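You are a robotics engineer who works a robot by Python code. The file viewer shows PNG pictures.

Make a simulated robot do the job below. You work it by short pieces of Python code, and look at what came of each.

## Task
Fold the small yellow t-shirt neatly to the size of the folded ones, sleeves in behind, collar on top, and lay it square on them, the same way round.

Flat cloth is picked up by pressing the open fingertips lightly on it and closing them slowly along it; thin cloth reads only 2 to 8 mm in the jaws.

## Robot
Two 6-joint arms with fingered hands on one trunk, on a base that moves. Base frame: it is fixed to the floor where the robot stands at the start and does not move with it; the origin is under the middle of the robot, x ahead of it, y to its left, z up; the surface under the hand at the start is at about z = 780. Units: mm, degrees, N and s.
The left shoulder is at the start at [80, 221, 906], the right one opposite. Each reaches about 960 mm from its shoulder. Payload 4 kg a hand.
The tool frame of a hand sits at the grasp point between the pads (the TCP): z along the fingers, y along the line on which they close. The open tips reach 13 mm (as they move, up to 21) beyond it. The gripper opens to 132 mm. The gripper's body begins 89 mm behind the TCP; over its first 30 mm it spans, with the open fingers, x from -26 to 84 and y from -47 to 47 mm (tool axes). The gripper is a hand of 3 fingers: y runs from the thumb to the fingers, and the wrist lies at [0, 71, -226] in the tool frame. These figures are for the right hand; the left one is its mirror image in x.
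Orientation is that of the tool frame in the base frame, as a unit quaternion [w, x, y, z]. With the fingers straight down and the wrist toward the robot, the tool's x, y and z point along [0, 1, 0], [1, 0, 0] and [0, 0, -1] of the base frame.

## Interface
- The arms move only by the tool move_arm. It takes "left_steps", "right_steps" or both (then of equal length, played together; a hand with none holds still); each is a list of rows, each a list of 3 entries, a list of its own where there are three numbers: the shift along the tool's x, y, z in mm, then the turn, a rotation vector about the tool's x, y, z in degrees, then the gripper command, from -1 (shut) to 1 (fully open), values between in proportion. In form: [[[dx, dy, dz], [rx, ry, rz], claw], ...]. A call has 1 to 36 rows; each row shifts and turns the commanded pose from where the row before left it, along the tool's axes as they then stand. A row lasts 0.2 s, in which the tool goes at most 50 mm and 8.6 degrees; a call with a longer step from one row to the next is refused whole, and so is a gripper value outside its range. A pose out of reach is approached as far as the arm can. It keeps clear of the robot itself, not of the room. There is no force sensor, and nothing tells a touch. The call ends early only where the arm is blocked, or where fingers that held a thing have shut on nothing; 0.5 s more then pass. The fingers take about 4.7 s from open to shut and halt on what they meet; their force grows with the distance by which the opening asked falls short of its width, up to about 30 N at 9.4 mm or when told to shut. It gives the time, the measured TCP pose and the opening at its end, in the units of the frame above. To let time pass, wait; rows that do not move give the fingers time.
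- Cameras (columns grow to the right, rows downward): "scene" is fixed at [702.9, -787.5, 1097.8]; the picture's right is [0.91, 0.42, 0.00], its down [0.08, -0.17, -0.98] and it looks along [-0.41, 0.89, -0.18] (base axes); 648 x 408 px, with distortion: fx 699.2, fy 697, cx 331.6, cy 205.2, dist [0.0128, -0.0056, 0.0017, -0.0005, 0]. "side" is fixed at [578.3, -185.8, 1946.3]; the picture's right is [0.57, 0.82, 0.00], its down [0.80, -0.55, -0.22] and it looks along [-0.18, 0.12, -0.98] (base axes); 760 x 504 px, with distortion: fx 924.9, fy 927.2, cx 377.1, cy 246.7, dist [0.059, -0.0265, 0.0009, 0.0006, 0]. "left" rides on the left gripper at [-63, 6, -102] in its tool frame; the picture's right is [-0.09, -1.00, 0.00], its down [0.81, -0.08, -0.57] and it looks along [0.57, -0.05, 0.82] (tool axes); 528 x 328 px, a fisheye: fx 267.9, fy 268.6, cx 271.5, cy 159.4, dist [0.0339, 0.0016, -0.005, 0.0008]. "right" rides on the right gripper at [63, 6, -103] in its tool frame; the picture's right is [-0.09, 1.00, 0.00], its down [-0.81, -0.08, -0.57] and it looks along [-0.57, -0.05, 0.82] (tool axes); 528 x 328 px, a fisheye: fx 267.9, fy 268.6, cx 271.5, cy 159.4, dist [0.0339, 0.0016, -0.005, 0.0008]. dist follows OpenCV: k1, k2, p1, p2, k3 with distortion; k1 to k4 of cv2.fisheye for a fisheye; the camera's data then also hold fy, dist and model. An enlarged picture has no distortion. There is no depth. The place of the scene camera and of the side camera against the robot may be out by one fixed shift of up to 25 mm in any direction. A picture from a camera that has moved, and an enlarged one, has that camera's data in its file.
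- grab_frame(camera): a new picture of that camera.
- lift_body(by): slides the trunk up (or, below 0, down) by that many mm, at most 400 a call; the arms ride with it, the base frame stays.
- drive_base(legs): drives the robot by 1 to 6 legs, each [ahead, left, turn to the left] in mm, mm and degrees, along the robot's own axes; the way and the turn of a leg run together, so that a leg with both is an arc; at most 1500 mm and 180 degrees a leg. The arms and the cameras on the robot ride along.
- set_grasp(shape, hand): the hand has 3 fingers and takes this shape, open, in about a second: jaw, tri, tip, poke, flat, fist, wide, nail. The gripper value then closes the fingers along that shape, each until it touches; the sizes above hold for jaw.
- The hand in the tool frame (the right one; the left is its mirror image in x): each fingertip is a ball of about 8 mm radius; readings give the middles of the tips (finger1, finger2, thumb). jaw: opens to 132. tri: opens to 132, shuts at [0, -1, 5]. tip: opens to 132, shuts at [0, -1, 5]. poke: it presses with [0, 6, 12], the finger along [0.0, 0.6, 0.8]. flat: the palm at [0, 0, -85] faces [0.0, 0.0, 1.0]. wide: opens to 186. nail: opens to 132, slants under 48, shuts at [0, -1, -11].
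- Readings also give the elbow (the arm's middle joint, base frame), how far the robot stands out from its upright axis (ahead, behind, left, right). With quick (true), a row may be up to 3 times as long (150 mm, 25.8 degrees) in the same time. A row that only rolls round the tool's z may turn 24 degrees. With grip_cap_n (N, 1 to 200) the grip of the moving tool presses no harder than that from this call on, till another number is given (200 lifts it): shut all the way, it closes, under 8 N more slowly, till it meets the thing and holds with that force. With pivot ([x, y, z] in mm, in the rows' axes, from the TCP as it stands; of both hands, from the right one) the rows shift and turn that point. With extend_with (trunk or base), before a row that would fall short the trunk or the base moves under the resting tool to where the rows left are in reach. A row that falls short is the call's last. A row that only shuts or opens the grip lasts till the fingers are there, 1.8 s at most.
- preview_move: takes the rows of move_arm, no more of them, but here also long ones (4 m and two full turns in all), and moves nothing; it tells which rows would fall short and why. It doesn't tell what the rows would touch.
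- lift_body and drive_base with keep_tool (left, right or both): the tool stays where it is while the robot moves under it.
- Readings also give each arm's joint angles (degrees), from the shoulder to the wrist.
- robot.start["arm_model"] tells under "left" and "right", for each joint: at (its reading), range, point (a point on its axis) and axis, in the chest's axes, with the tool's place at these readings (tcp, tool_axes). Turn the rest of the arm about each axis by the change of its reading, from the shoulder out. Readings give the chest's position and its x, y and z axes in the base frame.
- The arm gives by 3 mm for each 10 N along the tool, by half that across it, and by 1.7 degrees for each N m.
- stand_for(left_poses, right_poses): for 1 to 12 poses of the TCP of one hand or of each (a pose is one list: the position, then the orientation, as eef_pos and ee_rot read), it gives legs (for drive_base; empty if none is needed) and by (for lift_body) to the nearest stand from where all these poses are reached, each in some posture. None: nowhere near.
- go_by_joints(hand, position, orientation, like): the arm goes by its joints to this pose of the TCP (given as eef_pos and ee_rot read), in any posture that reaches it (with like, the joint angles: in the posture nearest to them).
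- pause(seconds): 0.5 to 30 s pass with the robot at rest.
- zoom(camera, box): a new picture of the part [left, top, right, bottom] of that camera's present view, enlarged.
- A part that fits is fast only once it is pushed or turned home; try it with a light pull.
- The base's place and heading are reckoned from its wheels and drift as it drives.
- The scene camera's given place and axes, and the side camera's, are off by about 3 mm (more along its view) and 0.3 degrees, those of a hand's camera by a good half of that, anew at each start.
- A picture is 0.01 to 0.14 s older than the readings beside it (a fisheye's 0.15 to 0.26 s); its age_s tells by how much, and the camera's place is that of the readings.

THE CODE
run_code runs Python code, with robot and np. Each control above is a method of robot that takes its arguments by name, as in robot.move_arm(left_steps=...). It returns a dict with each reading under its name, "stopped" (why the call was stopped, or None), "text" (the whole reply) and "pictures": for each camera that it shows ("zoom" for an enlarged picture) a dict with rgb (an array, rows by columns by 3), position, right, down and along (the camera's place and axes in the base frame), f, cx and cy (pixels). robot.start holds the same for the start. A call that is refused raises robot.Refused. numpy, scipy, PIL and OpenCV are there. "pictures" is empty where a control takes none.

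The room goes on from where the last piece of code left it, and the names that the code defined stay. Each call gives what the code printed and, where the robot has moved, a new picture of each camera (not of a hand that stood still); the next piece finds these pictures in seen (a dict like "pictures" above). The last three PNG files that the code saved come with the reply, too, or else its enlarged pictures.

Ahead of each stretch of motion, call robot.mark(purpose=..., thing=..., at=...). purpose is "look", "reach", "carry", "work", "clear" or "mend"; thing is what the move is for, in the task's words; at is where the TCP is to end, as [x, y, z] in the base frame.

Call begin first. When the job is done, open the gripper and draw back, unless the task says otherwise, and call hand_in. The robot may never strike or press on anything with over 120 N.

Request:
begin()

```text
The code runs in /workdir/runs/start0.
t: 0.0
left_eef_pos: [589.3, 90.7, 375.1]
left_ee_rot: [0.214, 0.685, 0.685, 0.127]
left_finger_gap: 132.0
left_shape: jaw
left_fingertips: [[-12.6, 74.7, 4.4], [11.4, 74.6, 4.9], [-0.6, -75.0, 4.0]]
left_joint angles: [-12.3, 15.3, 0.0, 89.8, 9.7, -115.3, 13.2]
left_elbow: [212.0, 192.0, 555.0]
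right_eef_pos: [276.6, -197.3, 1001.0]
right_ee_rot: [0.0, 0.707, 0.708, -0.001]
right_finger_gap: 132.0
right_shape: jaw
right_fingertips: [[12.6, 74.1, 5.4], [-12.4, 73.6, 5.2], [0.5, -75.5, 4.0]]
right_joint angles: [-5.2, 83.5, 0.0, 121.7, -3.6, 114.9, 2.5]
right_elbow: [455.0, -187.0, 902.0]
trunk travel left (down, up): [-159.0, 681.0]
robot x, y, heading: [0.1, -1.0, -0.1]
stands out: [670.0, 290.0, 310.0, 300.0]
chest position: [2.6, -0.1, 906.3]
chest axes: [[1.0, 0.0, -0.0028], [0.0, 1.0, 0.0001], [0.0028, -0.0001, 1.0]]
at 0 s; pictures: scene, right, left, side
```

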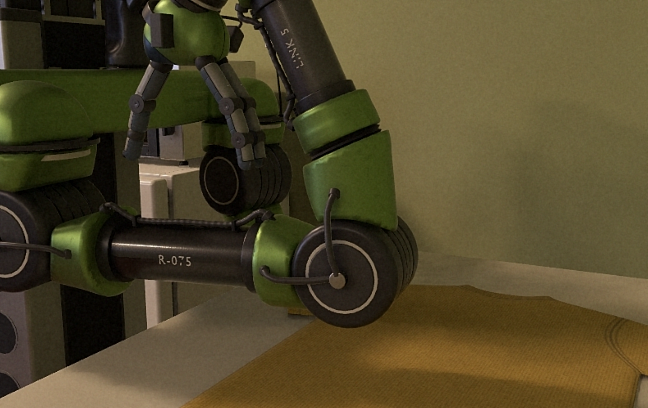

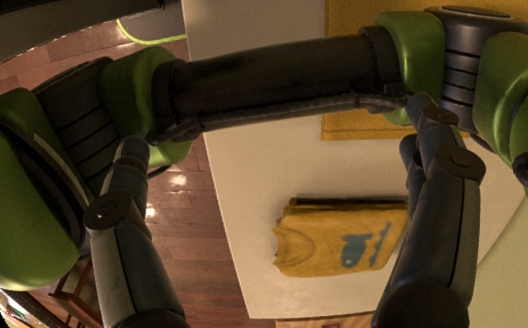

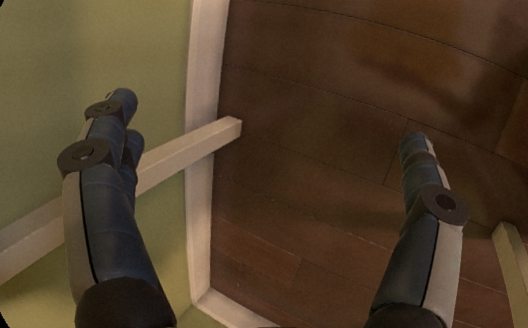

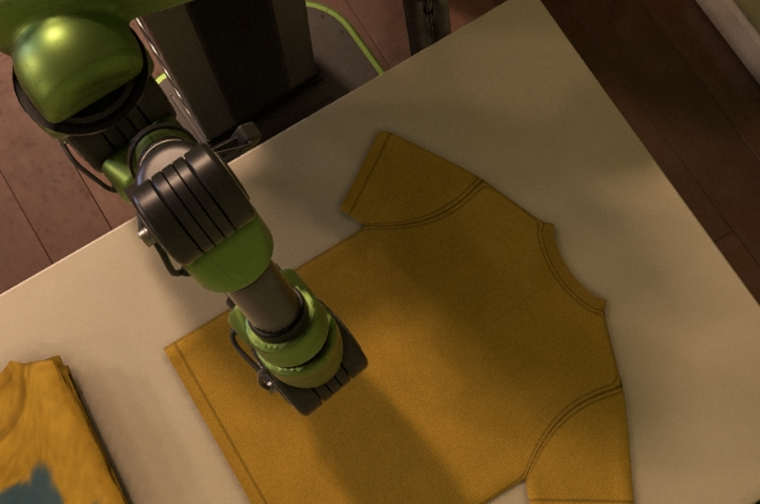

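```python
import json
s=robot.start
for k,v in s.items():
    if k=='pictures':
        for c,p in v.items():
            print(c,{kk:(vv if kk!='rgb' else vv.shape) for kk,vv in p.items()})
    else:
        print(k,':',v)
print([m for m in dir(robot) if not m.startswith('_')])
```

```text
stopped : None
text : t: 0.0
left_eef_pos: [589.3, 90.7, 375.1]
left_ee_rot: [0.214, 0.685, 0.685, 0.127]
left_finger_gap: 132.0
left_shape: jaw
left_fingertips: [[-12.6, 74.7, 4.4], [11.4, 74.6, 4.9], [-0.6, -75.0, 4.0]]
left_joint angles: [-12.3, 15.3, 0.0, 89.8, 9.7, -115.3, 13.2]
left_elbow: [212.0, 192.0, 555.0]
right_eef_pos: [276.6, -197.3, 1001.0]
right_ee_rot: [0.0, 0.707, 0.708, -0.001]
right_finger_gap: 132.0
right_shape: jaw
right_fingertips: [[12.6, 74.1, 5.4], [-12.4, 73.6, 5.2], [0.5, -75.5, 4.0]]
right_joint angles: [-5.2, 83.5, 0.0, 121.7, -3.6, 114.9, 2.5]
right_elbow: [455.0, -187.0, 902.0]
trunk travel left (down, up): [-159.0, 681.0]
robot x, y, heading: [0.1, -1.0, -0.1]
stands out: [670.0, 290.0, 310.0, 300.0]
chest position: [2.6, -0.1, 906.3]
chest axes: [[1.0, 0.0, -0.0028], [0.0, 1.0, 0.0001], [0.0028, -0.0001, 1.0]]
t : 0.0
left_eef_pos : [589.3, 90.7, 375.1]
left_ee_rot : [0.214, 0.685, 0.685, 0.127]
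left_finger_gap : 132.0
left_shape : jaw
left_fingertips : [[-12.6, 74.7, 4.4], [11.4, 74.6, 4.9], [-0.6, -75.0, 4.0]]
left_joint angles : [-12.3, 15.3, 0.0, 89.8, 9.7, -115.3, 13.2]
left_elbow : [212.0, 192.0, 555.0]
right_eef_pos : [276.6, -197.3, 1001.0]
right_ee_rot : [0.0, 0.707, 0.708, -0.001]
right_finger_gap : 132.0
right_shape : jaw
right_fingertips : [[12.6, 74.1, 5.4], [-12.4, 73.6, 5.2], [0.5, -75.5, 4.0]]
right_joint angles : [-5.2, 83.5, 0.0, 121.7, -3.6, 114.9, 2.5]
right_elbow : [455.0, -187.0, 902.0]
trunk travel left (down, up) : [-159.0, 681.0]
robot x, y, heading : [0.1, -1.0, -0.1]
stands out : [670.0, 290.0, 310.0, 300.0]
chest position : [2.6, -0.1, 906.3]
chest axes : [[1.0, 0.0, -0.0028], [0.0, 1.0, 0.0001], [0.0028, -0.0001, 1.0]]
scene {'position': array([ 702.9, -787.5, 1097.8]), 'right': array([0.9073, 0.4204, 0.    ]), 'down': array([ 0.0777, -0.1678, -0.9828]), 'along': array([-0.4132,  0.8917, -0.1849]), 'f': 699.2, 'cx': 331.6, 'cy': 205.2, 'fy': 697.0, 'dist': array([ 0.0128, -0.0056,  0.0017, -0.0005,  0.    ]), 'model': 'radial', 'age_s': 0.092, 'rgb': (408, 648, 3)}
right {'position': array([ 282.3, -133.7, 1103.2]), 'right': array([ 0.9957, -0.0922, -0.0036]), 'down': array([-0.0732, -0.8137,  0.5767]), 'along': array([-0.0562, -0.574 , -0.817 ]), 'f': 267.9, 'cx': 271.5, 'cy': 159.4, 'fy': 268.6, 'dist': array([ 0.0339,  0.0016, -0.005 ,  0.0008]), 'model': 'fisheye', 'age_s': 0.202, 'rgb': (328, 528, 3)}
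left {'position': array([544.4,  41.2, 474.8]), 'right': array([-0.8836, -0.1214, -0.4522]), 'down': array([-0.3105,  0.8748,  0.3718]), 'along': array([ 0.3505,  0.4689, -0.8107]), 'f': 267.9, 'cx': 271.5, 'cy': 159.4, 'fy': 268.6, 'dist': array([ 0.0339,  0.0016, -0.005 ,  0.0008]), 'model': 'fisheye', 'age_s': 0.254, 'rgb': (328, 528, 3)}
side {'position': array([ 578.3, -185.8, 1946.3]), 'right': array([0.5654, 0.8248, 0.    ]), 'down': array([ 0.8049, -0.5517, -0.2185]), 'along': array([-0.1802,  0.1236, -0.9758]), 'f': 924.9, 'cx': 377.1, 'cy': 246.7, 'fy': 927.2, 'dist': array([ 0.059 , -0.0265,  0.0009,  0.0006,  0.    ]), 'model': 'radial', 'age_s': 0.08, 'rgb': (504, 760, 3)}
arm_model : {'left': {'at': [-12.28, 15.3, 0.0, 89.83, 9.68, -115.27, 13.22], 'range': [[-107.0, 107.0], [-66.0, 124.0], [0.0, 0.0], [2.0, 147.0], [-164.0, 164.0], [-115.0, 115.0], [-172.0, 172.0]], 'point': [[77.2, 221.0, 103.9], [77.4, 220.9, 0.3], [106.8, 214.6, -108.1], [210.9, 192.1, -351.0], [323.8, 167.5, -358.7], [543.0, 119.8, -297.4], [528.7, 112.0, -365.5]], 'axis': [[-0.0028, 0.0001, 1.0], [-0.2127, -0.9771, -0.0005], [0.0, 0.0, 0.0], [-0.2127, -0.9771, -0.0005], [-0.9425, 0.2052, -0.2637], [-0.253, -0.9538, 0.1618], [0.2049, 0.1106, 0.9725]], 'slides': [False, False, False, False, False, False, False], 'tcp': [587.2, 90.7, -527.8], 'tool_axes': [[0.03, 0.9924, -0.1192], [0.8811, 0.03, 0.4719], [0.4719, -0.1192, -0.8736]]}, 'right': {'at': [-5.21, 83.54, 0.0, 121.7, -3.56, 114.88, 2.51], 'range': [[-107.0, 107.0], [-66.0, 124.0], [0.0, 0.0], [2.0, 147.0], [-164.0, 164.0], [-115.0, 115.0], [-172.0, 172.0]], 'point': [[77.2, -220.7, 104.0], [77.4, -220.7, 0.4], [188.8, -210.6, -12.0], [452.8, -186.5, -3.0], [440.2, -187.6, 112.1], [340.8, -196.6, 322.2], [296.0, -196.7, 268.4]],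 'axis': [[0.0028, -0.0001, -1.0], [0.0909, -0.9959, 0.0004], [0.0, 0.0, 0.0], [0.0909, -0.9959, 0.0004], [-0.4272, -0.0386, 0.9033], [0.0348, -0.999, -0.0263], [-0.6399, -0.0021, -0.7684]], 'slides': [False, False, False, False, False, False, False], 'tcp': [270.9, -197.0, 96.3], 'tool_axes': [[-0.0011, 1.0, -0.0018], [1.0, 0.0011, 0.0037], [0.0037, -0.0018, -1.0]]}}
['Refused', 'start']
at 0 s; pictures: none, as the robot has not moved
```

```python
from PIL import Image
import cv2, os
print(os.getcwd(), os.listdir('.'))
r=robot.zoom(camera='right',box=[250,170,430,300]); zr=r['pictures']['zoom']; print({k:(v if k!='rgb' else v.shape) for k,v in zr.items()})
r=robot.zoom(camera='side',box=[0,330,240,504]); zs=r['pictures']['zoom']; print({k:(v if k!='rgb' else v.shape) for k,v in zs.items()})
r=robot.zoom(camera='side',box=[320,110,680,400]); zs2=r['pictures']['zoom']
```

```text
/workdir/runs/start0 ['now.json', '.link', '.new', '.mark', '.shown', 'printed.txt', 'pics']
{'position': array([ 282.3, -133.7, 1103.2]), 'right': array([ 0.9957, -0.0922, -0.0036]), 'down': array([-0.0732, -0.8137,  0.5767]), 'along': array([-0.0562, -0.574 , -0.817 ]), 'f': 643.8, 'cx': 56.1, 'cy': 42.5, 'age_s': 0.202, 'rgb': (528, 528, 3)}
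{'position': array([ 578.3, -185.8, 1946.3]), 'right': array([0.5654, 0.8248, 0.    ]), 'down': array([ 0.8049, -0.5517, -0.2185]), 'along': array([-0.1802,  0.1236, -0.9758]), 'f': 2698.7, 'cx': 1124.2, 'cy': -240.0, 'age_s': 0.08, 'rgb': (505, 760, 3)}
at 0 s; pictures: 002_zoom.png, 003_zoom.png, 004_zoom.png
```

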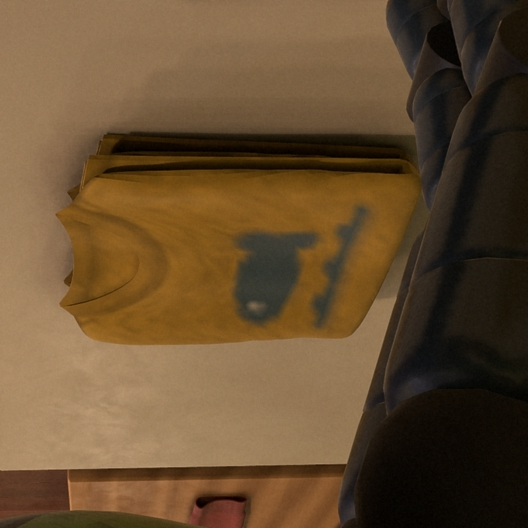

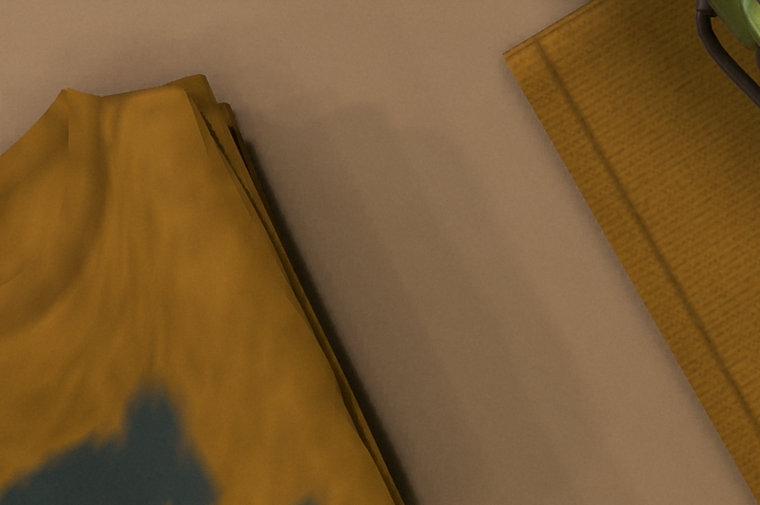

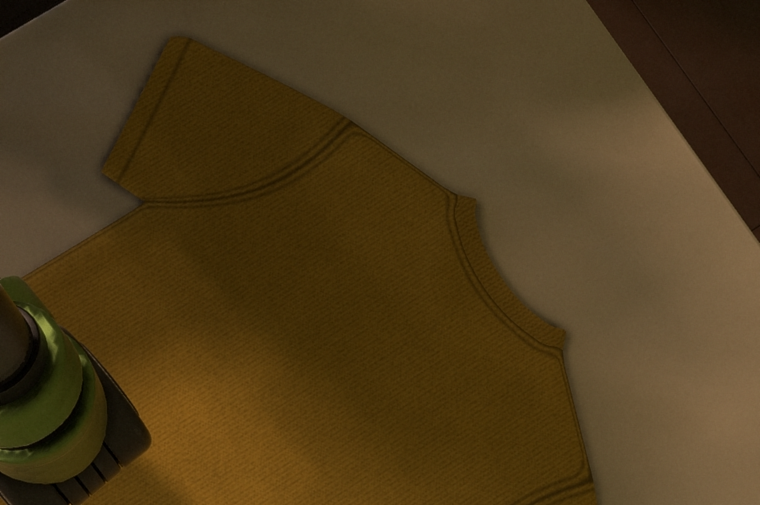

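```python
from PIL import Image, ImageDraw
def project(cam,P):
    P=np.asarray(P,float); d=P-cam['position']
    x=d@cam['right']; y=d@cam['down']; z=d@cam['along']
    fx=cam['f']; fy=cam.get('fy',fx); m=cam.get('model',None)
    zz=np.where(z>1e-6,z,1e-6); a=x/zz; b=y/zz
    if m=='fisheye':
        r=np.sqrt(x*x+y*y); th=np.arctan2(r,z); k=cam['dist']
        td=th*(1+k[0]*th**2+k[1]*th**4+k[2]*th**6+k[3]*th**8)
        s=td/np.maximum(r,1e-9); a=x*s; b=y*s
    elif m=='radial':
        k1,k2,p1,p2,k3=cam['dist']; r2=a*a+b*b; r2c=np.minimum(r2,1.0)
        g=1+k1*r2c+k2*r2c**2+k3*r2c**3
        a,b=a*g+2*p1*a*b+p2*(r2+2*a*a), b*g+p1*(r2+2*b*b)+2*p2*a*b
    return np.stack([fx*a+cam['cx'],fy*b+cam['cy']],-1)
def ray(cam,uv):
    uv=np.asarray(uv,float).reshape(-1,1,2); fx=cam['f']; fy=cam.get('fy',fx); m=cam.get('model',None)
    K=np.array([[fx,0,cam['cx']],[0,fy,cam['cy']],[0,0,1]])
    if m=='fisheye': n=cv2.fisheye.undistortPoints(uv,K,np.array(cam['dist'],float)).reshape(-1,2)
    elif m=='radial': n=cv2.undistortPoints(uv,K,np.array(cam['dist'],float)).reshape(-1,2)
    else: n=(uv.reshape(-1,2)-[cam['cx'],cam['cy']])/[fx,fy]
    d=n[:,:1]*cam['right']+n[:,1:]*cam['down']+cam['along']
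    return d/np.linalg.norm(d,axis=1,keepdims=True)
def onz(cam,uv,z=780):
    d=ray(cam,uv); t=(z-cam['position'][2])/d[:,2]
    return cam['position']+d*t[:,None]
def plan(cam,z=780,xr=(150,950),yr=(-750,500),s=1.0,grid=50,gain=1.0,name=None):
    # picture: up = +x, left = +y
    xs=np.arange(xr[1],xr[0],-1/s); ys=np.arange(yr[1],yr[0],-1/s)
    X,Y=np.meshgrid(xs,ys,indexing='ij'); P=np.stack([X,Y,np.full_like(X,z)],-1)
    uv=project(cam,P).astype(np.float32)
    im=cv2.remap(cam['rgb'],uv[...,0],uv[...,1],cv2.INTER_CUBIC)
    im=np.clip(im.astype(float)*gain,0,255).astype(np.uint8)
    I=Image.fromarray(im); D=ImageDraw.Draw(I,'RGBA')
    if grid:
        for x in range(int(np.ceil(xr[0]/grid))*grid,xr[1]+1,grid):
            v=(xr[1]-x)*s; D.line([(0,v),(I.width,v)],fill=(0,255,255,60)); D.text((2,v),str(x),fill=(255,255,255,255))
        for y in range(int(np.ceil(yr[0]/grid))*grid,yr[1]+1,grid):
            u=(yr[1]-y)*s; D.line([(u,0),(u,I.height)],fill=(0,255,255,60)); D.text((u+1,2),str(y),fill=(255,255,255,255))
    if name: I.save(name)
    return I
P0=robot.start['pictures']
plan(P0['side'],gain=1.5,name='a.png');plan(P0['right'],gain=1.3,name='b.png');plan(P0['scene'],gain=1.5,name='c.png')
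```

```text
at 0 s; pictures: a.png, b.png, c.png
```

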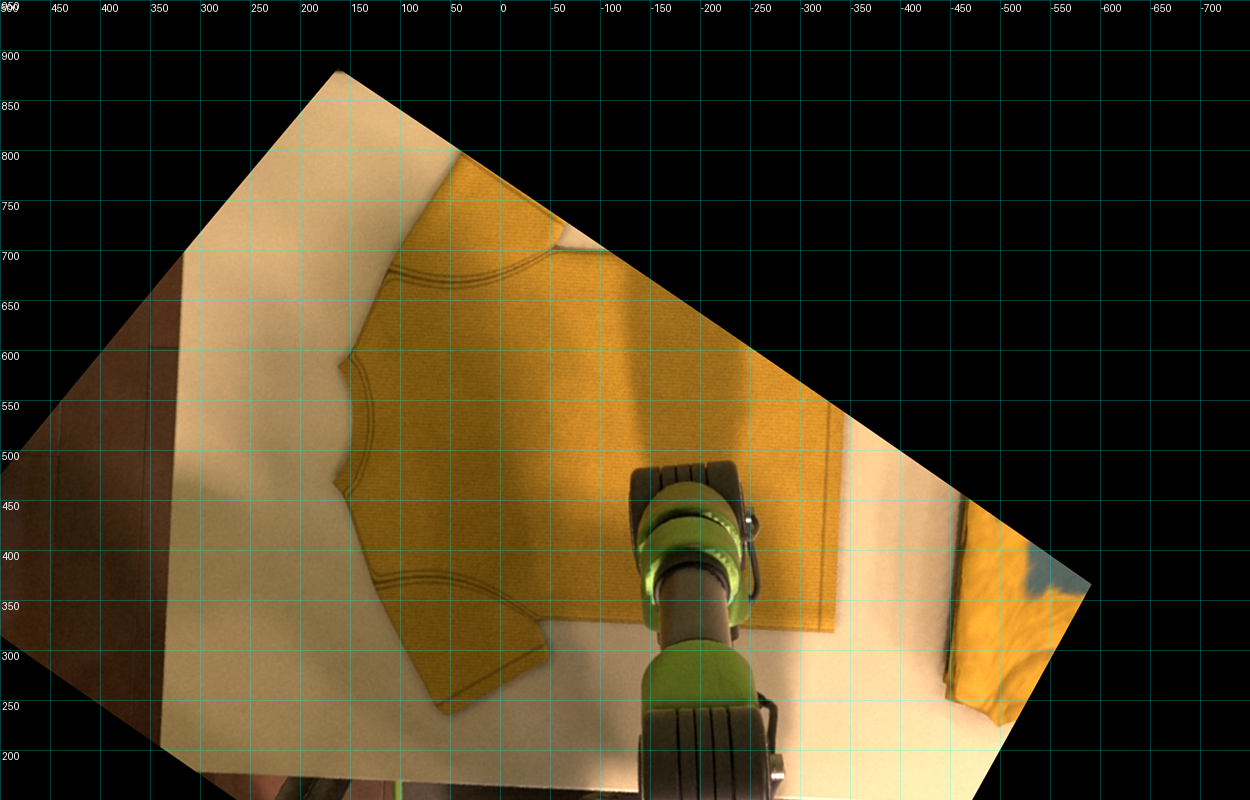

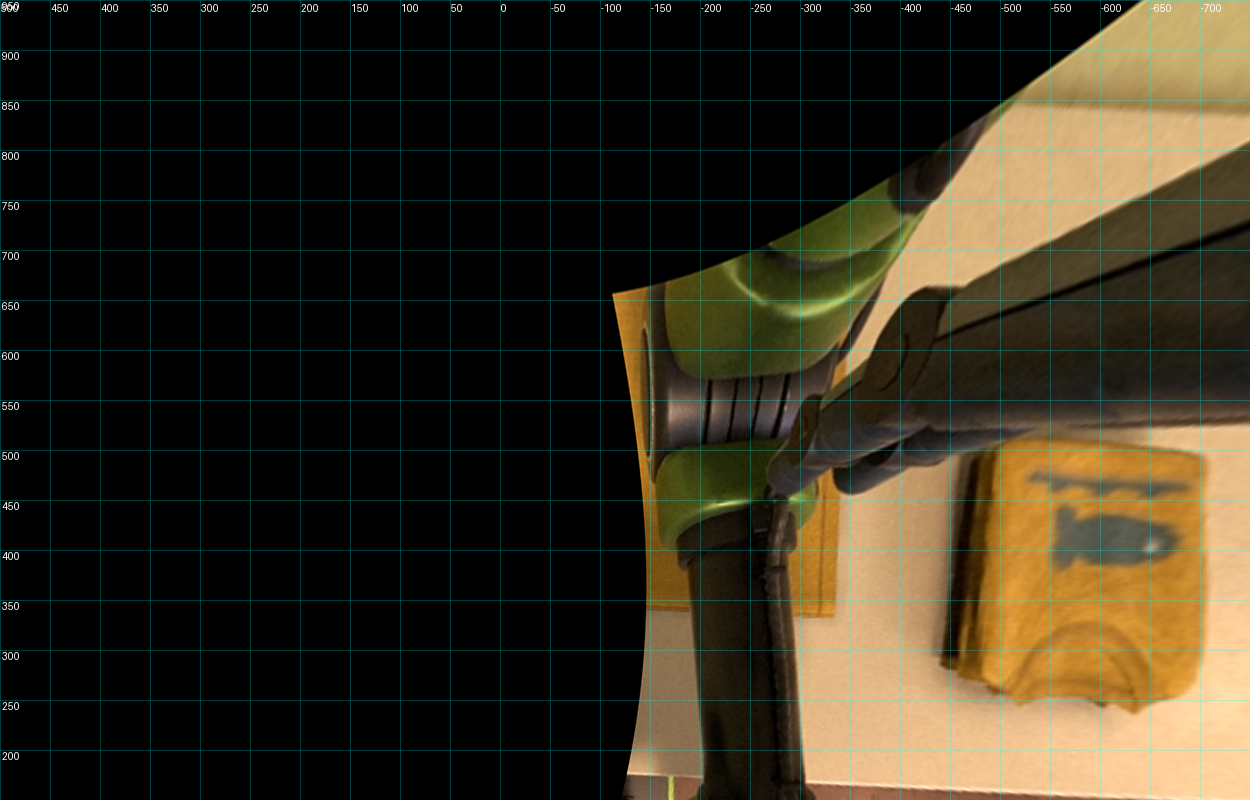

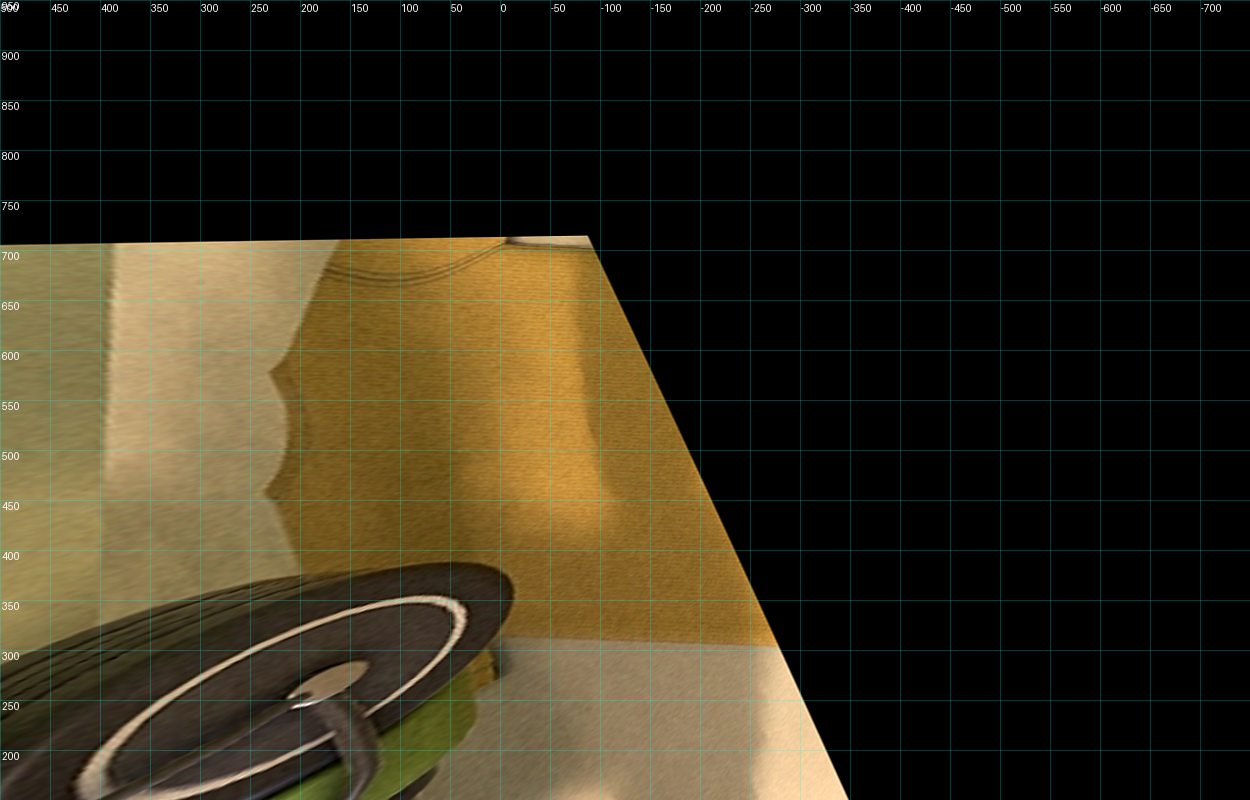

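```python
from scipy.spatial.transform import Rotation as Rot, Slerp
from scipy.optimize import least_squares
AM=robot.start['arm_model']
def q2R(q): return Rot.from_quat([q[1],q[2],q[3],q[0]]).as_matrix()
def R2q(R):
    q=Rot.from_matrix(R).as_quat(); return [q[3],q[0],q[1],q[2]]
def rodr(a,t):
    K=np.array([[0,-a[2],a[1]],[a[2],0,-a[0]],[-a[1],a[0],0]]); return np.eye(3)+np.sin(t)*K+(1-np.cos(t))*K@K
def fk(h,q,chest=(2.6,-0.1,906.3),CR=np.eye(3)):
    m=AM[h]; R=np.eye(3); t=np.zeros(3); pts=[]; axs=[]
    for i in range(7):
        p=np.array(m['point'][i]); a=np.array(m['axis'][i],float)
        pts.append(R@p+t); axs.append(R@a)
        if i==2: continue
        a/=np.linalg.norm(a); Ri=rodr(a,np.radians(q[i]-m['at'][i]))
        t=R@(p-Ri@p)+t; R=R@Ri
    P=R@np.array(m['tcp'])+t; T=R@np.array(m['tool_axes']).T
    c=np.array(chest)
    return CR@P+c, CR@T, np.array(pts)@CR.T+c, np.array(axs)@CR.T
for h in ('left','right'):
    P,T,pts,ax=fk(h,[0]*7); print(h,P.round(1)); print(T.round(3)); print(pts.round(1)); print(ax.round(3))
pl=P0['left']
print('left cam floor pts',onz(pl,[[235,128],[505,228],[215,100],[210,290],[260,315]],0).round(0))
r=robot.zoom(camera='scene',box=[100,90,290,200]); z1=r['pictures']['zoom']
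s=robot.start; R=q2R(s['right_ee_rot']); tips=np.array(s['right_eef_pos'])+np.array(s['right_fingertips'])@R.T
print(tips, project(z1,tips))
I=Image.fromarray(np.clip(z1['rgb']*2.0,0,255).astype(np.uint8)); D=ImageDraw.Draw(I)
for u,v in project(z1,tips): D.ellipse([u-3,v-3,u+3,v+3],outline='red')
I.save('a.png')
for c,n in (('scene','b.png'),('right','c.png')):
    im=P0[c]['rgb']; im=(255*(im/255.)**0.6).astype(np.uint8); Image.fromarray(im).resize((im.shape[1]*2,im.shape[0]*2),Image.BICUBIC).save(n)
```

```text
left [173.6 220.7 -28.3]
[[-0.     0.764  0.645]
 [ 1.     0.     0.   ]
 [-0.     0.645 -0.764]]
[[  79.8  220.9 1010.2]
 [  80.   220.8  906.6]
 [  80.4  220.8  794.1]
 [ 119.1  220.8  531.7]
 [  81.5  220.8  422.2]
 [  82.1  220.8  189.6]
 [  82.4  220.8  119.6]]
[[-0.003  0.     1.   ]
 [-0.    -1.     0.   ]
 [ 0.     0.     0.   ]
 [-0.    -1.     0.   ]
 [-0.003 -0.     1.   ]
 [ 0.    -1.     0.   ]
 [-0.003  0.     1.   ]]
right [ 173.6 -220.9  -28.4]
[[-0.     0.764  0.645]
 [ 1.     0.    -0.   ]
 [-0.     0.645 -0.764]]
[[  79.8 -220.8 1010.3]
 [  80.  -220.8  906.7]
 [  80.3 -220.9  794.2]
 [ 119.  -220.9  531.8]
 [  81.4 -220.9  422.3]
 [  82.1 -221.   189.7]
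 [  82.3 -220.9  119.6]]
[[ 0.003 -0.    -1.   ]
 [ 0.    -1.     0.   ]
 [ 0.     0.     0.   ]
 [ 0.    -1.     0.   ]
 [ 0.003 -0.    -1.   ]
 [ 0.    -1.     0.   ]
 [ 0.003 -0.    -1.   ]]
left cam floor pts [[849. 270.   0.]
 [234. 287.   0.]
 [909. 218.   0.]
 [932. 960.   0.]
 [711. 940.   0.]]
[[ 350.67440311 -184.60300226  995.47740537]
 [ 350.21004721 -209.60337564  995.71342285]
 [ 201.09379391 -196.9122969   997.10609081]] [[565.14171691 316.48615941]
 [519.3893485  327.18793968]
 [132.86849611 287.44876245]]
at 0 s; pictures: a.png, b.png, c.png
```

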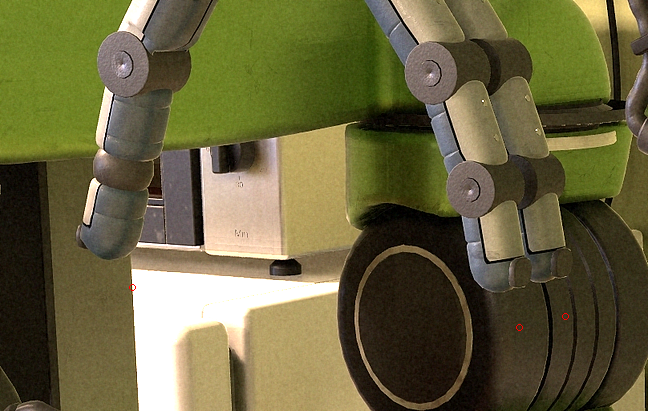

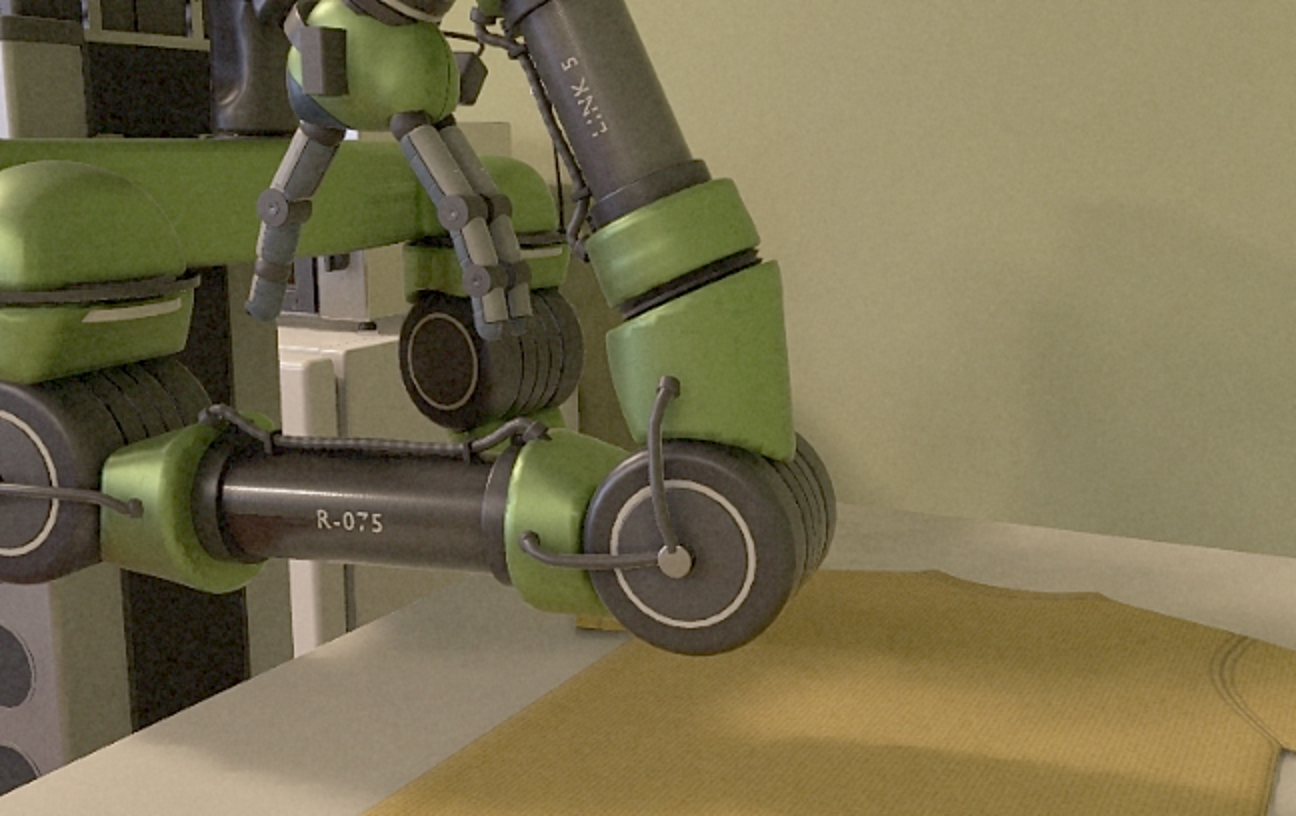

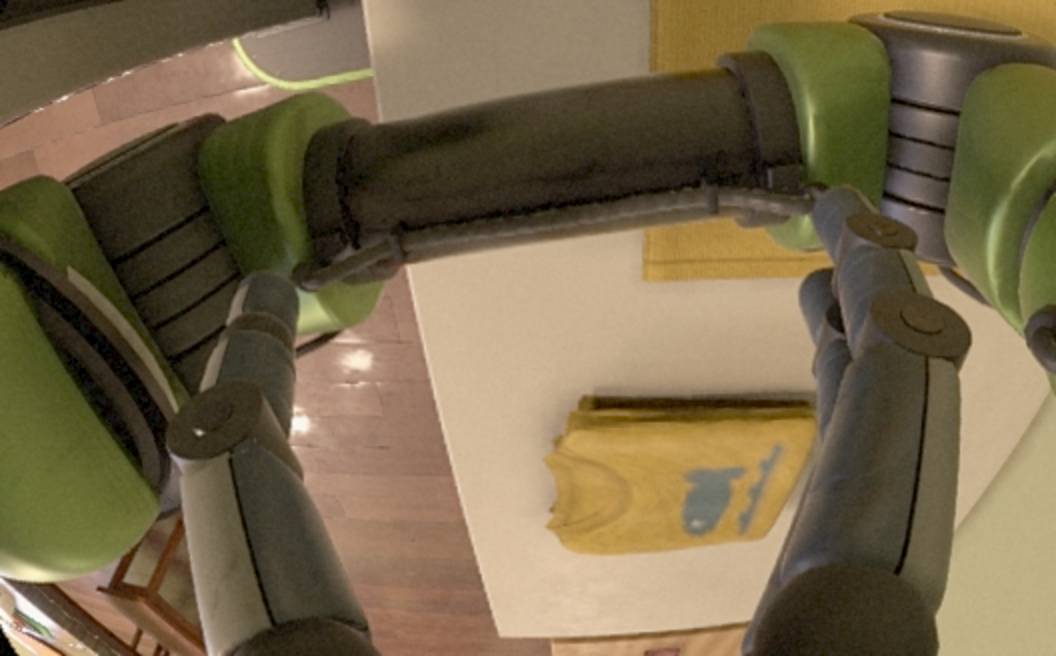

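```python
def gam(im,g=0.6): return (255*(im/255.)**g).astype(np.uint8)
def crop(cam,box,k=6,name='a.png',g=0.6):
    l,t,r,b=box; im=gam(cam['rgb'][t:b,l:r],g); I=Image.fromarray(im).resize(((r-l)*k,(b-t)*k),Image.BICUBIC); D=ImageDraw.Draw(I,'RGBA')
    for u in range(-(-l//10)*10,r,10): D.line([((u-l+.5)*k,0),((u-l+.5)*k,I.height)],fill=(0,255,255,50)); D.text(((u-l+.5)*k,0),str(u))
    for v in range(-(-t//10)*10,b,10): D.line([(0,(v-t+.5)*k),(I.width,(v-t+.5)*k)],fill=(0,255,255,50)); D.text((0,(v-t+.5)*k),str(v))
    I.save(name)
crop(P0['scene'],[430,260,648,400],5,'a.png')
crop(P0['right'],[260,100,430,290],6,'b.png')
crop(P0['side'],[0,330,200,504],6,'c.png')
```

```text
at 0 s; pictures: a.png, b.png, c.png
```

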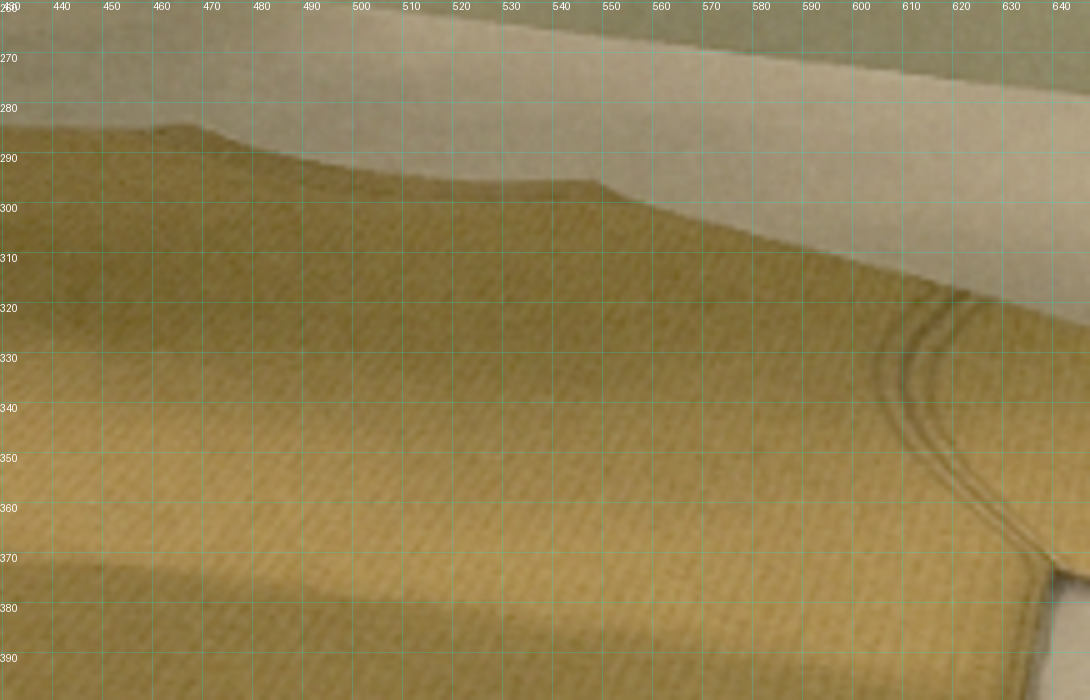

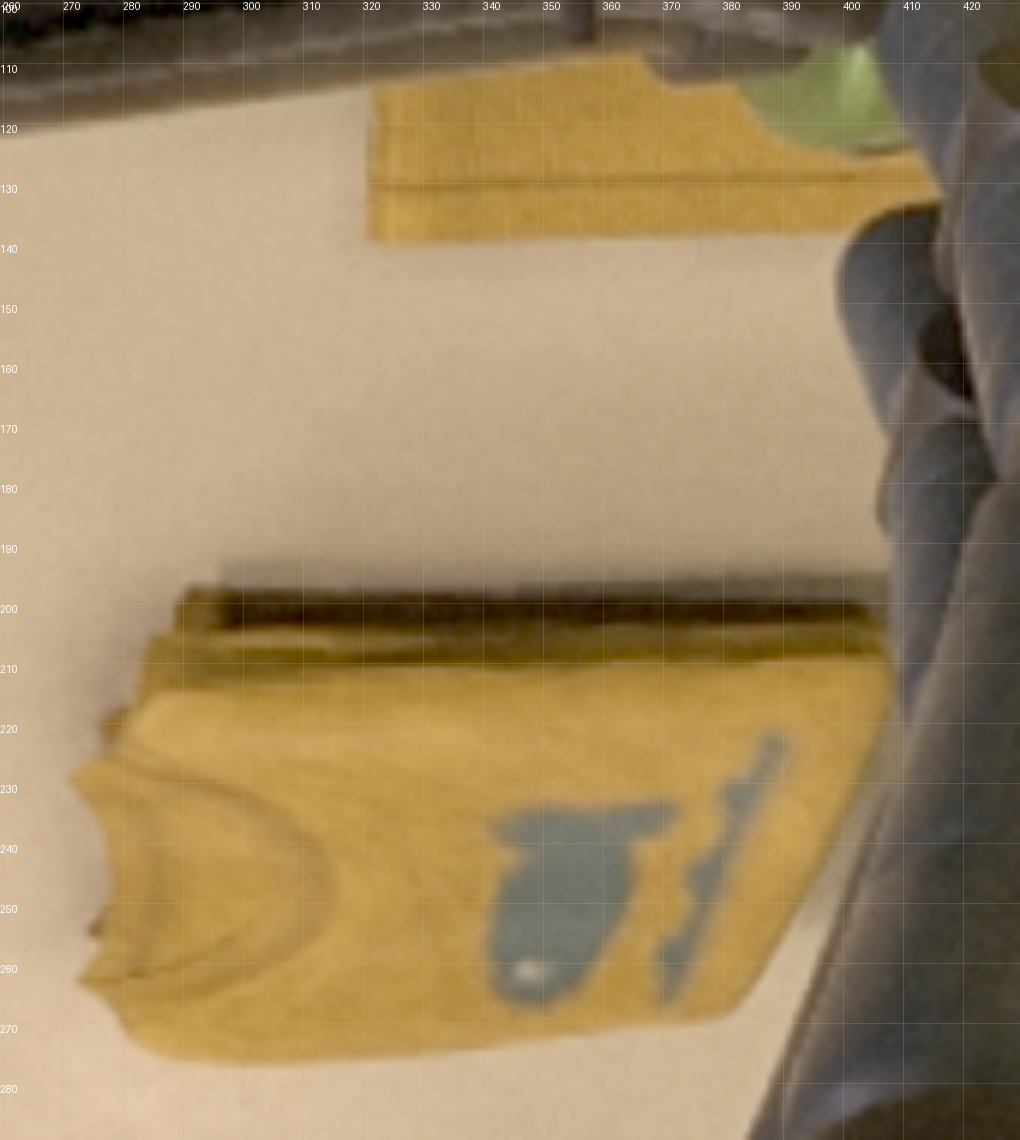

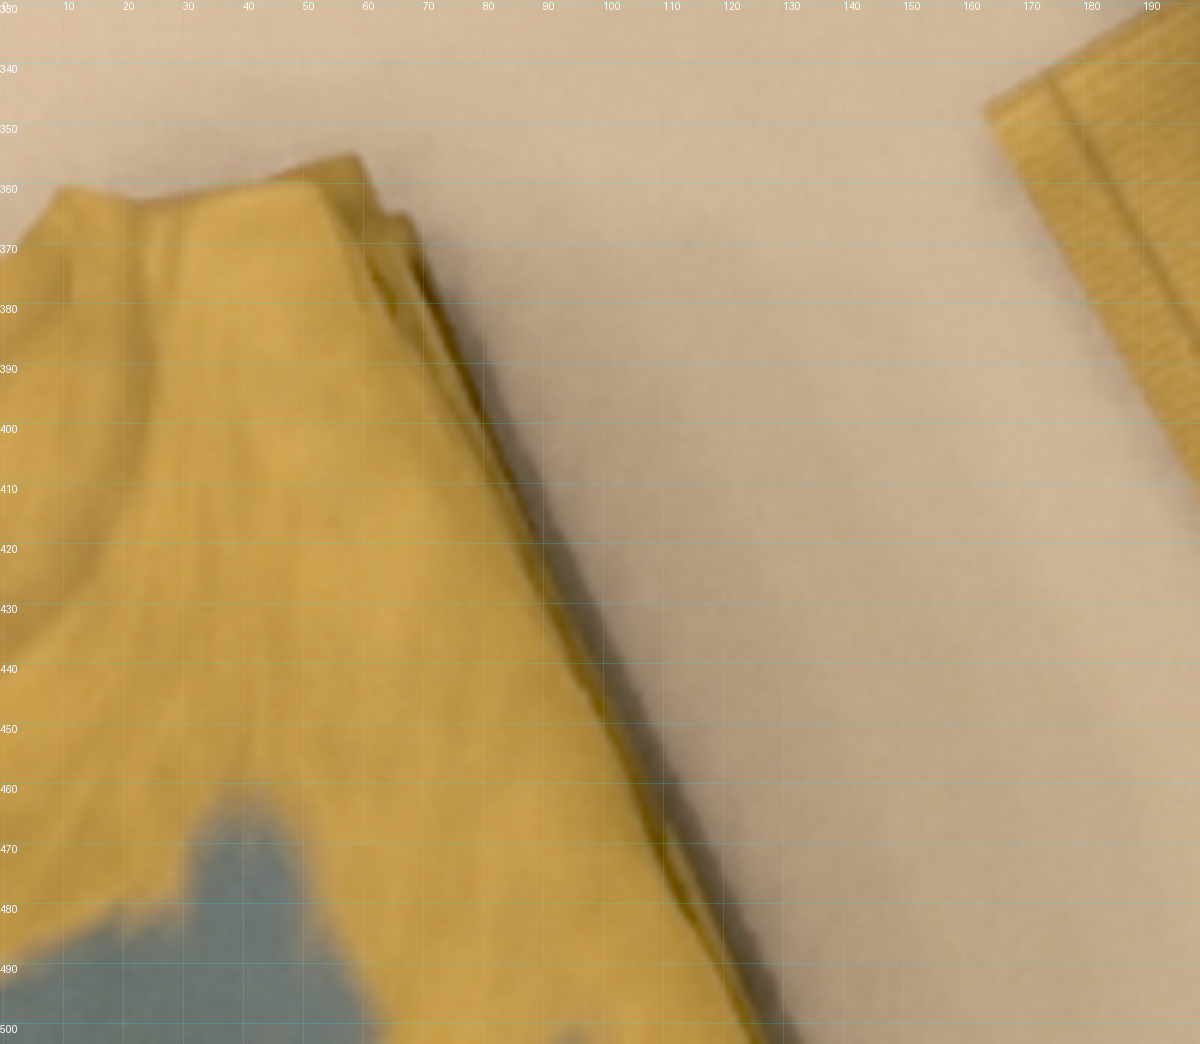

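```python
zA=robot.zoom(camera='scene',box=[440,250,648,400])['pictures']['zoom']
zB=robot.zoom(camera='side',box=[440,200,680,504])['pictures']['zoom']
zC=robot.zoom(camera='right',box=[290,110,360,160])['pictures']['zoom']
for z,n in ((zA,'a.png'),(zB,'b.png'),(zC,'c.png')): Image.fromarray(gam(z['rgb'])).save(n)
```

```text
at 0 s; pictures: a.png, b.png, c.png
```

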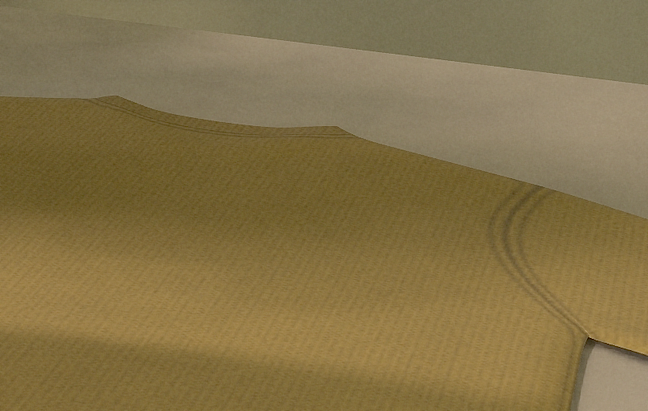

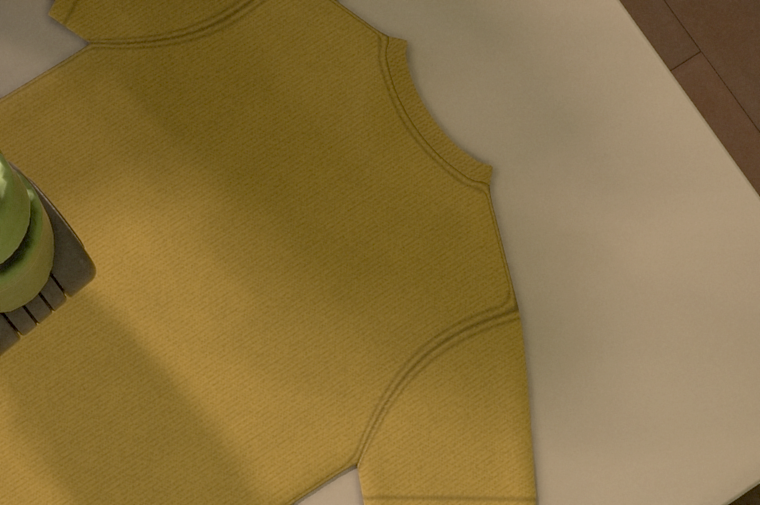

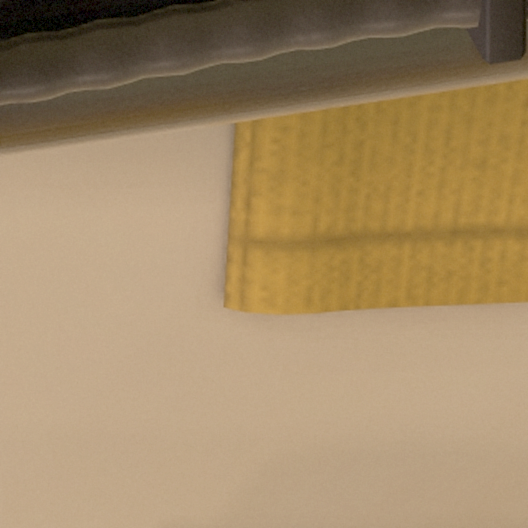

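```python
def sh(cam,S):
    c=dict(cam); c['position']=cam['position']+S; return c
obs_sc=[(116,96),(337,126),(588,337),(545,187)]; obs_sd=[(405,40),(491,167),(358,464),(518,312)]
def res(p):
    S1=p[0:3]; S2=p[3:6]; z=p[6]; r=[]
    r+=list(((project(sh(z1,S1),tips)-[(543,258),(496,265),(110,232)])*0.31/2.5).ravel())
    a=onz(sh(zA,S1),obs_sc,z); b=onz(sh(zB,S2),obs_sd,z); r+=list(((a-b)[:,:2]/[6,14]).ravel())
    a=onz(zC,[(225,307)],z); b=onz(sh(P0['side'],S2),[(163,347.5)],z); r+=list(((a-b)[0,:2]/2))
    r+=list((S1-S2)/6); r.append((z-783)/3)
    return r
o=least_squares(res,[0]*6+[783]); print(o.x.round(1),np.round(o.fun,1))
S1=o.x[:3];S2=o.x[3:6]
sd=sh(P0['side'],S2)
names=['hem near','underarm near','cuff low near','cuff top near','shoulder near','neck near','neck far','shoulder far','underarm far']
pts=onz(sd,[(163.5,347.5),(364,226),(340.5,208),(385,130),(483,179),(553,224),(606,301),(622,386),(525,479)],783)
for n,p in zip(names,pts): print(n,p.round(0))
def tri(obs):
    A=np.zeros((3,3));b=np.zeros(3)
    for cam,uv in obs:
        d=ray(cam,[uv])[0]; M=np.eye(3)-np.outer(d,d); A+=M; b+=M@cam['position']
    p=np.linalg.solve(A,b); return p,[np.linalg.norm(np.cross(p-c['position'],ray(c,[uv])[0])).round(1) for c,uv in obs]
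print('pile neck',tri([(sd,(9,360.5)),(P0['right'],(271,229))]))
print('pile tail',tri([(sd,(40,461)),(P0['right'],(341,236))]))
print('pile hemcorner',tri([(sd,(58,355)),(P0['right'],(285,205.5))]))
print('pile hemcorner low',tri([(sd,(67,365)),(P0['right'],(291,197.5))]))

# analytic IK
WT={}
for h in ('left','right'):
    P,T,pt,ax=fk(h,[0]*7,chest=(0,0,0)); WT[h]=(T.T@(pt[5]-P),T,pt)
    print(WT[h][0])
def Rz(t): c,s=np.cos(t),np.sin(t); return np.array([[c,-s,0],[s,c,0],[0,0,1]])
def Ry(t): c,s=np.cos(t),np.sin(t); return np.array([[c,0,s],[0,1,0],[-s,0,c]])
def Rx(t): c,s=np.cos(t),np.sin(t); return np.array([[1,0,0],[0,c,-s],[0,s,c]])
LIM=np.array(AM['left']['range'])
def ik(h,P,R,chest,head=0):
    w,T0,pt=WT[h]; sg=1 if h=='left' else -1
    H=Rz(np.radians(head)); P=H.T@(np.array(P)-chest); R=H.T@R
    W=P+R@w-pt[1]; u=pt[3]-pt[1]; f=pt[5]-pt[3]; l1=np.hypot(u[0],u[2]); l2=np.hypot(f[0],f[2])
    a1=np.arctan2(u[0],-u[2]); a2=np.arctan2(f[0],-f[2]); out=[]
    for back in (0,1):
        yaw=np.arctan2(W[1],W[0]); r=np.hypot(W[0],W[1])
        if back: yaw=(yaw+2*np.pi)%(2*np.pi)-np.pi; r=-r
        d=np.hypot(r,W[2]); c=(d*d-l1*l1-l2*l2)/(2*l1*l2)
        if abs(c)>1: continue
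        e=np.arccos(c); q2=np.arctan2(r,-W[2])-np.arctan2(l2*np.sin(e),l1+l2*np.cos(e))-a1; q4=e+a1-a2
        M=(Rz(yaw)@Ry(-(q2+q4))).T@R@T0.T
        for s in (-1,1):
            b=-s*np.arccos(np.clip(M[2,2],-1,1)); sb=np.sin(b)
            if abs(sb)<1e-6: continue
            a=np.arctan2(M[1,2]/sb,M[0,2]/sb); g=np.arctan2(M[2,1]/sb,-M[2,0]/sb)
            q=np.degrees([sg*yaw,q2,0,q4,sg*a,-b,sg*g])
            mg=np.delete(np.minimum(q-LIM[:,0],LIM[:,1]-q),2).min()
            out.append((q,mg,back,s))
    return out
for h in ('left','right'):
    for q,mg,b,s_ in ik(h,robot.start[h+'_eef_pos'],q2R(robot.start[h+'_ee_rot']),np.array([2.6,-.1,906.3])): print(h,q.round(1),round(mg,1))
```

```text
[ 7.400e+00 -2.000e-01 -1.730e+01  1.070e+01 -4.000e-01 -1.600e+01
  7.841e+02] [-0.1 -0.2  0.   0.   0.2 -0.1  0.5  0.3 -0.1  0.4  0.3 -0.2  0.1  0.2
 -0.1 -0.1 -0.5  0.  -0.2  0.4]
hem near [ 333. -331.  783.]
underarm near [345. -39. 783.]
cuff low near [309. -51. 783.]
cuff top near [254.  56. 783.]
shoulder near [381. 122. 783.]
neck near [479. 161. 783.]
neck far [596. 156. 783.]
shoulder far [690. 108. 783.]
underarm far [712. -56. 783.]
pile neck (array([ 246.90784095, -487.63570554,  805.47620654]), [np.float64(0.7), np.float64(0.7)])
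pile tail (array([ 369.87081469, -514.23921746,  810.91837189]), [np.float64(0.7), np.float64(0.7)])
pile hemcorner (array([ 273.61144266, -437.14317946,  801.47936139]), [np.float64(1.1), np.float64(1.1)])
pile hemcorner low (array([ 284.52261132, -438.73488578,  782.05924201]), [np.float64(0.6), np.float64(0.6)])
[ 7.62728522e-02  7.06458238e+01 -2.25611119e+02]
[-8.33647807e-02  7.07346939e+01 -2.25643412e+02]
left [ -12.2   15.3    0.    89.2    9.7 -115.1   13.1] -0.1
left [ -12.2   15.3    0.    89.2 -170.3  115.1 -166.9] -6.3
left [ 167.8 -100.2    0.    89.2 -157.4  -23.4  -12. ] -60.8
left [ 167.8 -100.2    0.    89.2   22.6   23.4  168. ] -60.8
right [  -5.1   83.     0.   121.5  176.5 -115.3 -177.6] -12.5
right [ -5.1  83.    0.  121.5  -3.5 115.3   2.4] -0.3
right [ 174.9 -196.9    0.   121.5 -176.5 -115.5    5.4] -130.9
right [ 174.9 -196.9    0.   121.5    3.5  115.5 -174.6] -130.9
at 0 s; pictures: none, as the robot has not moved
```

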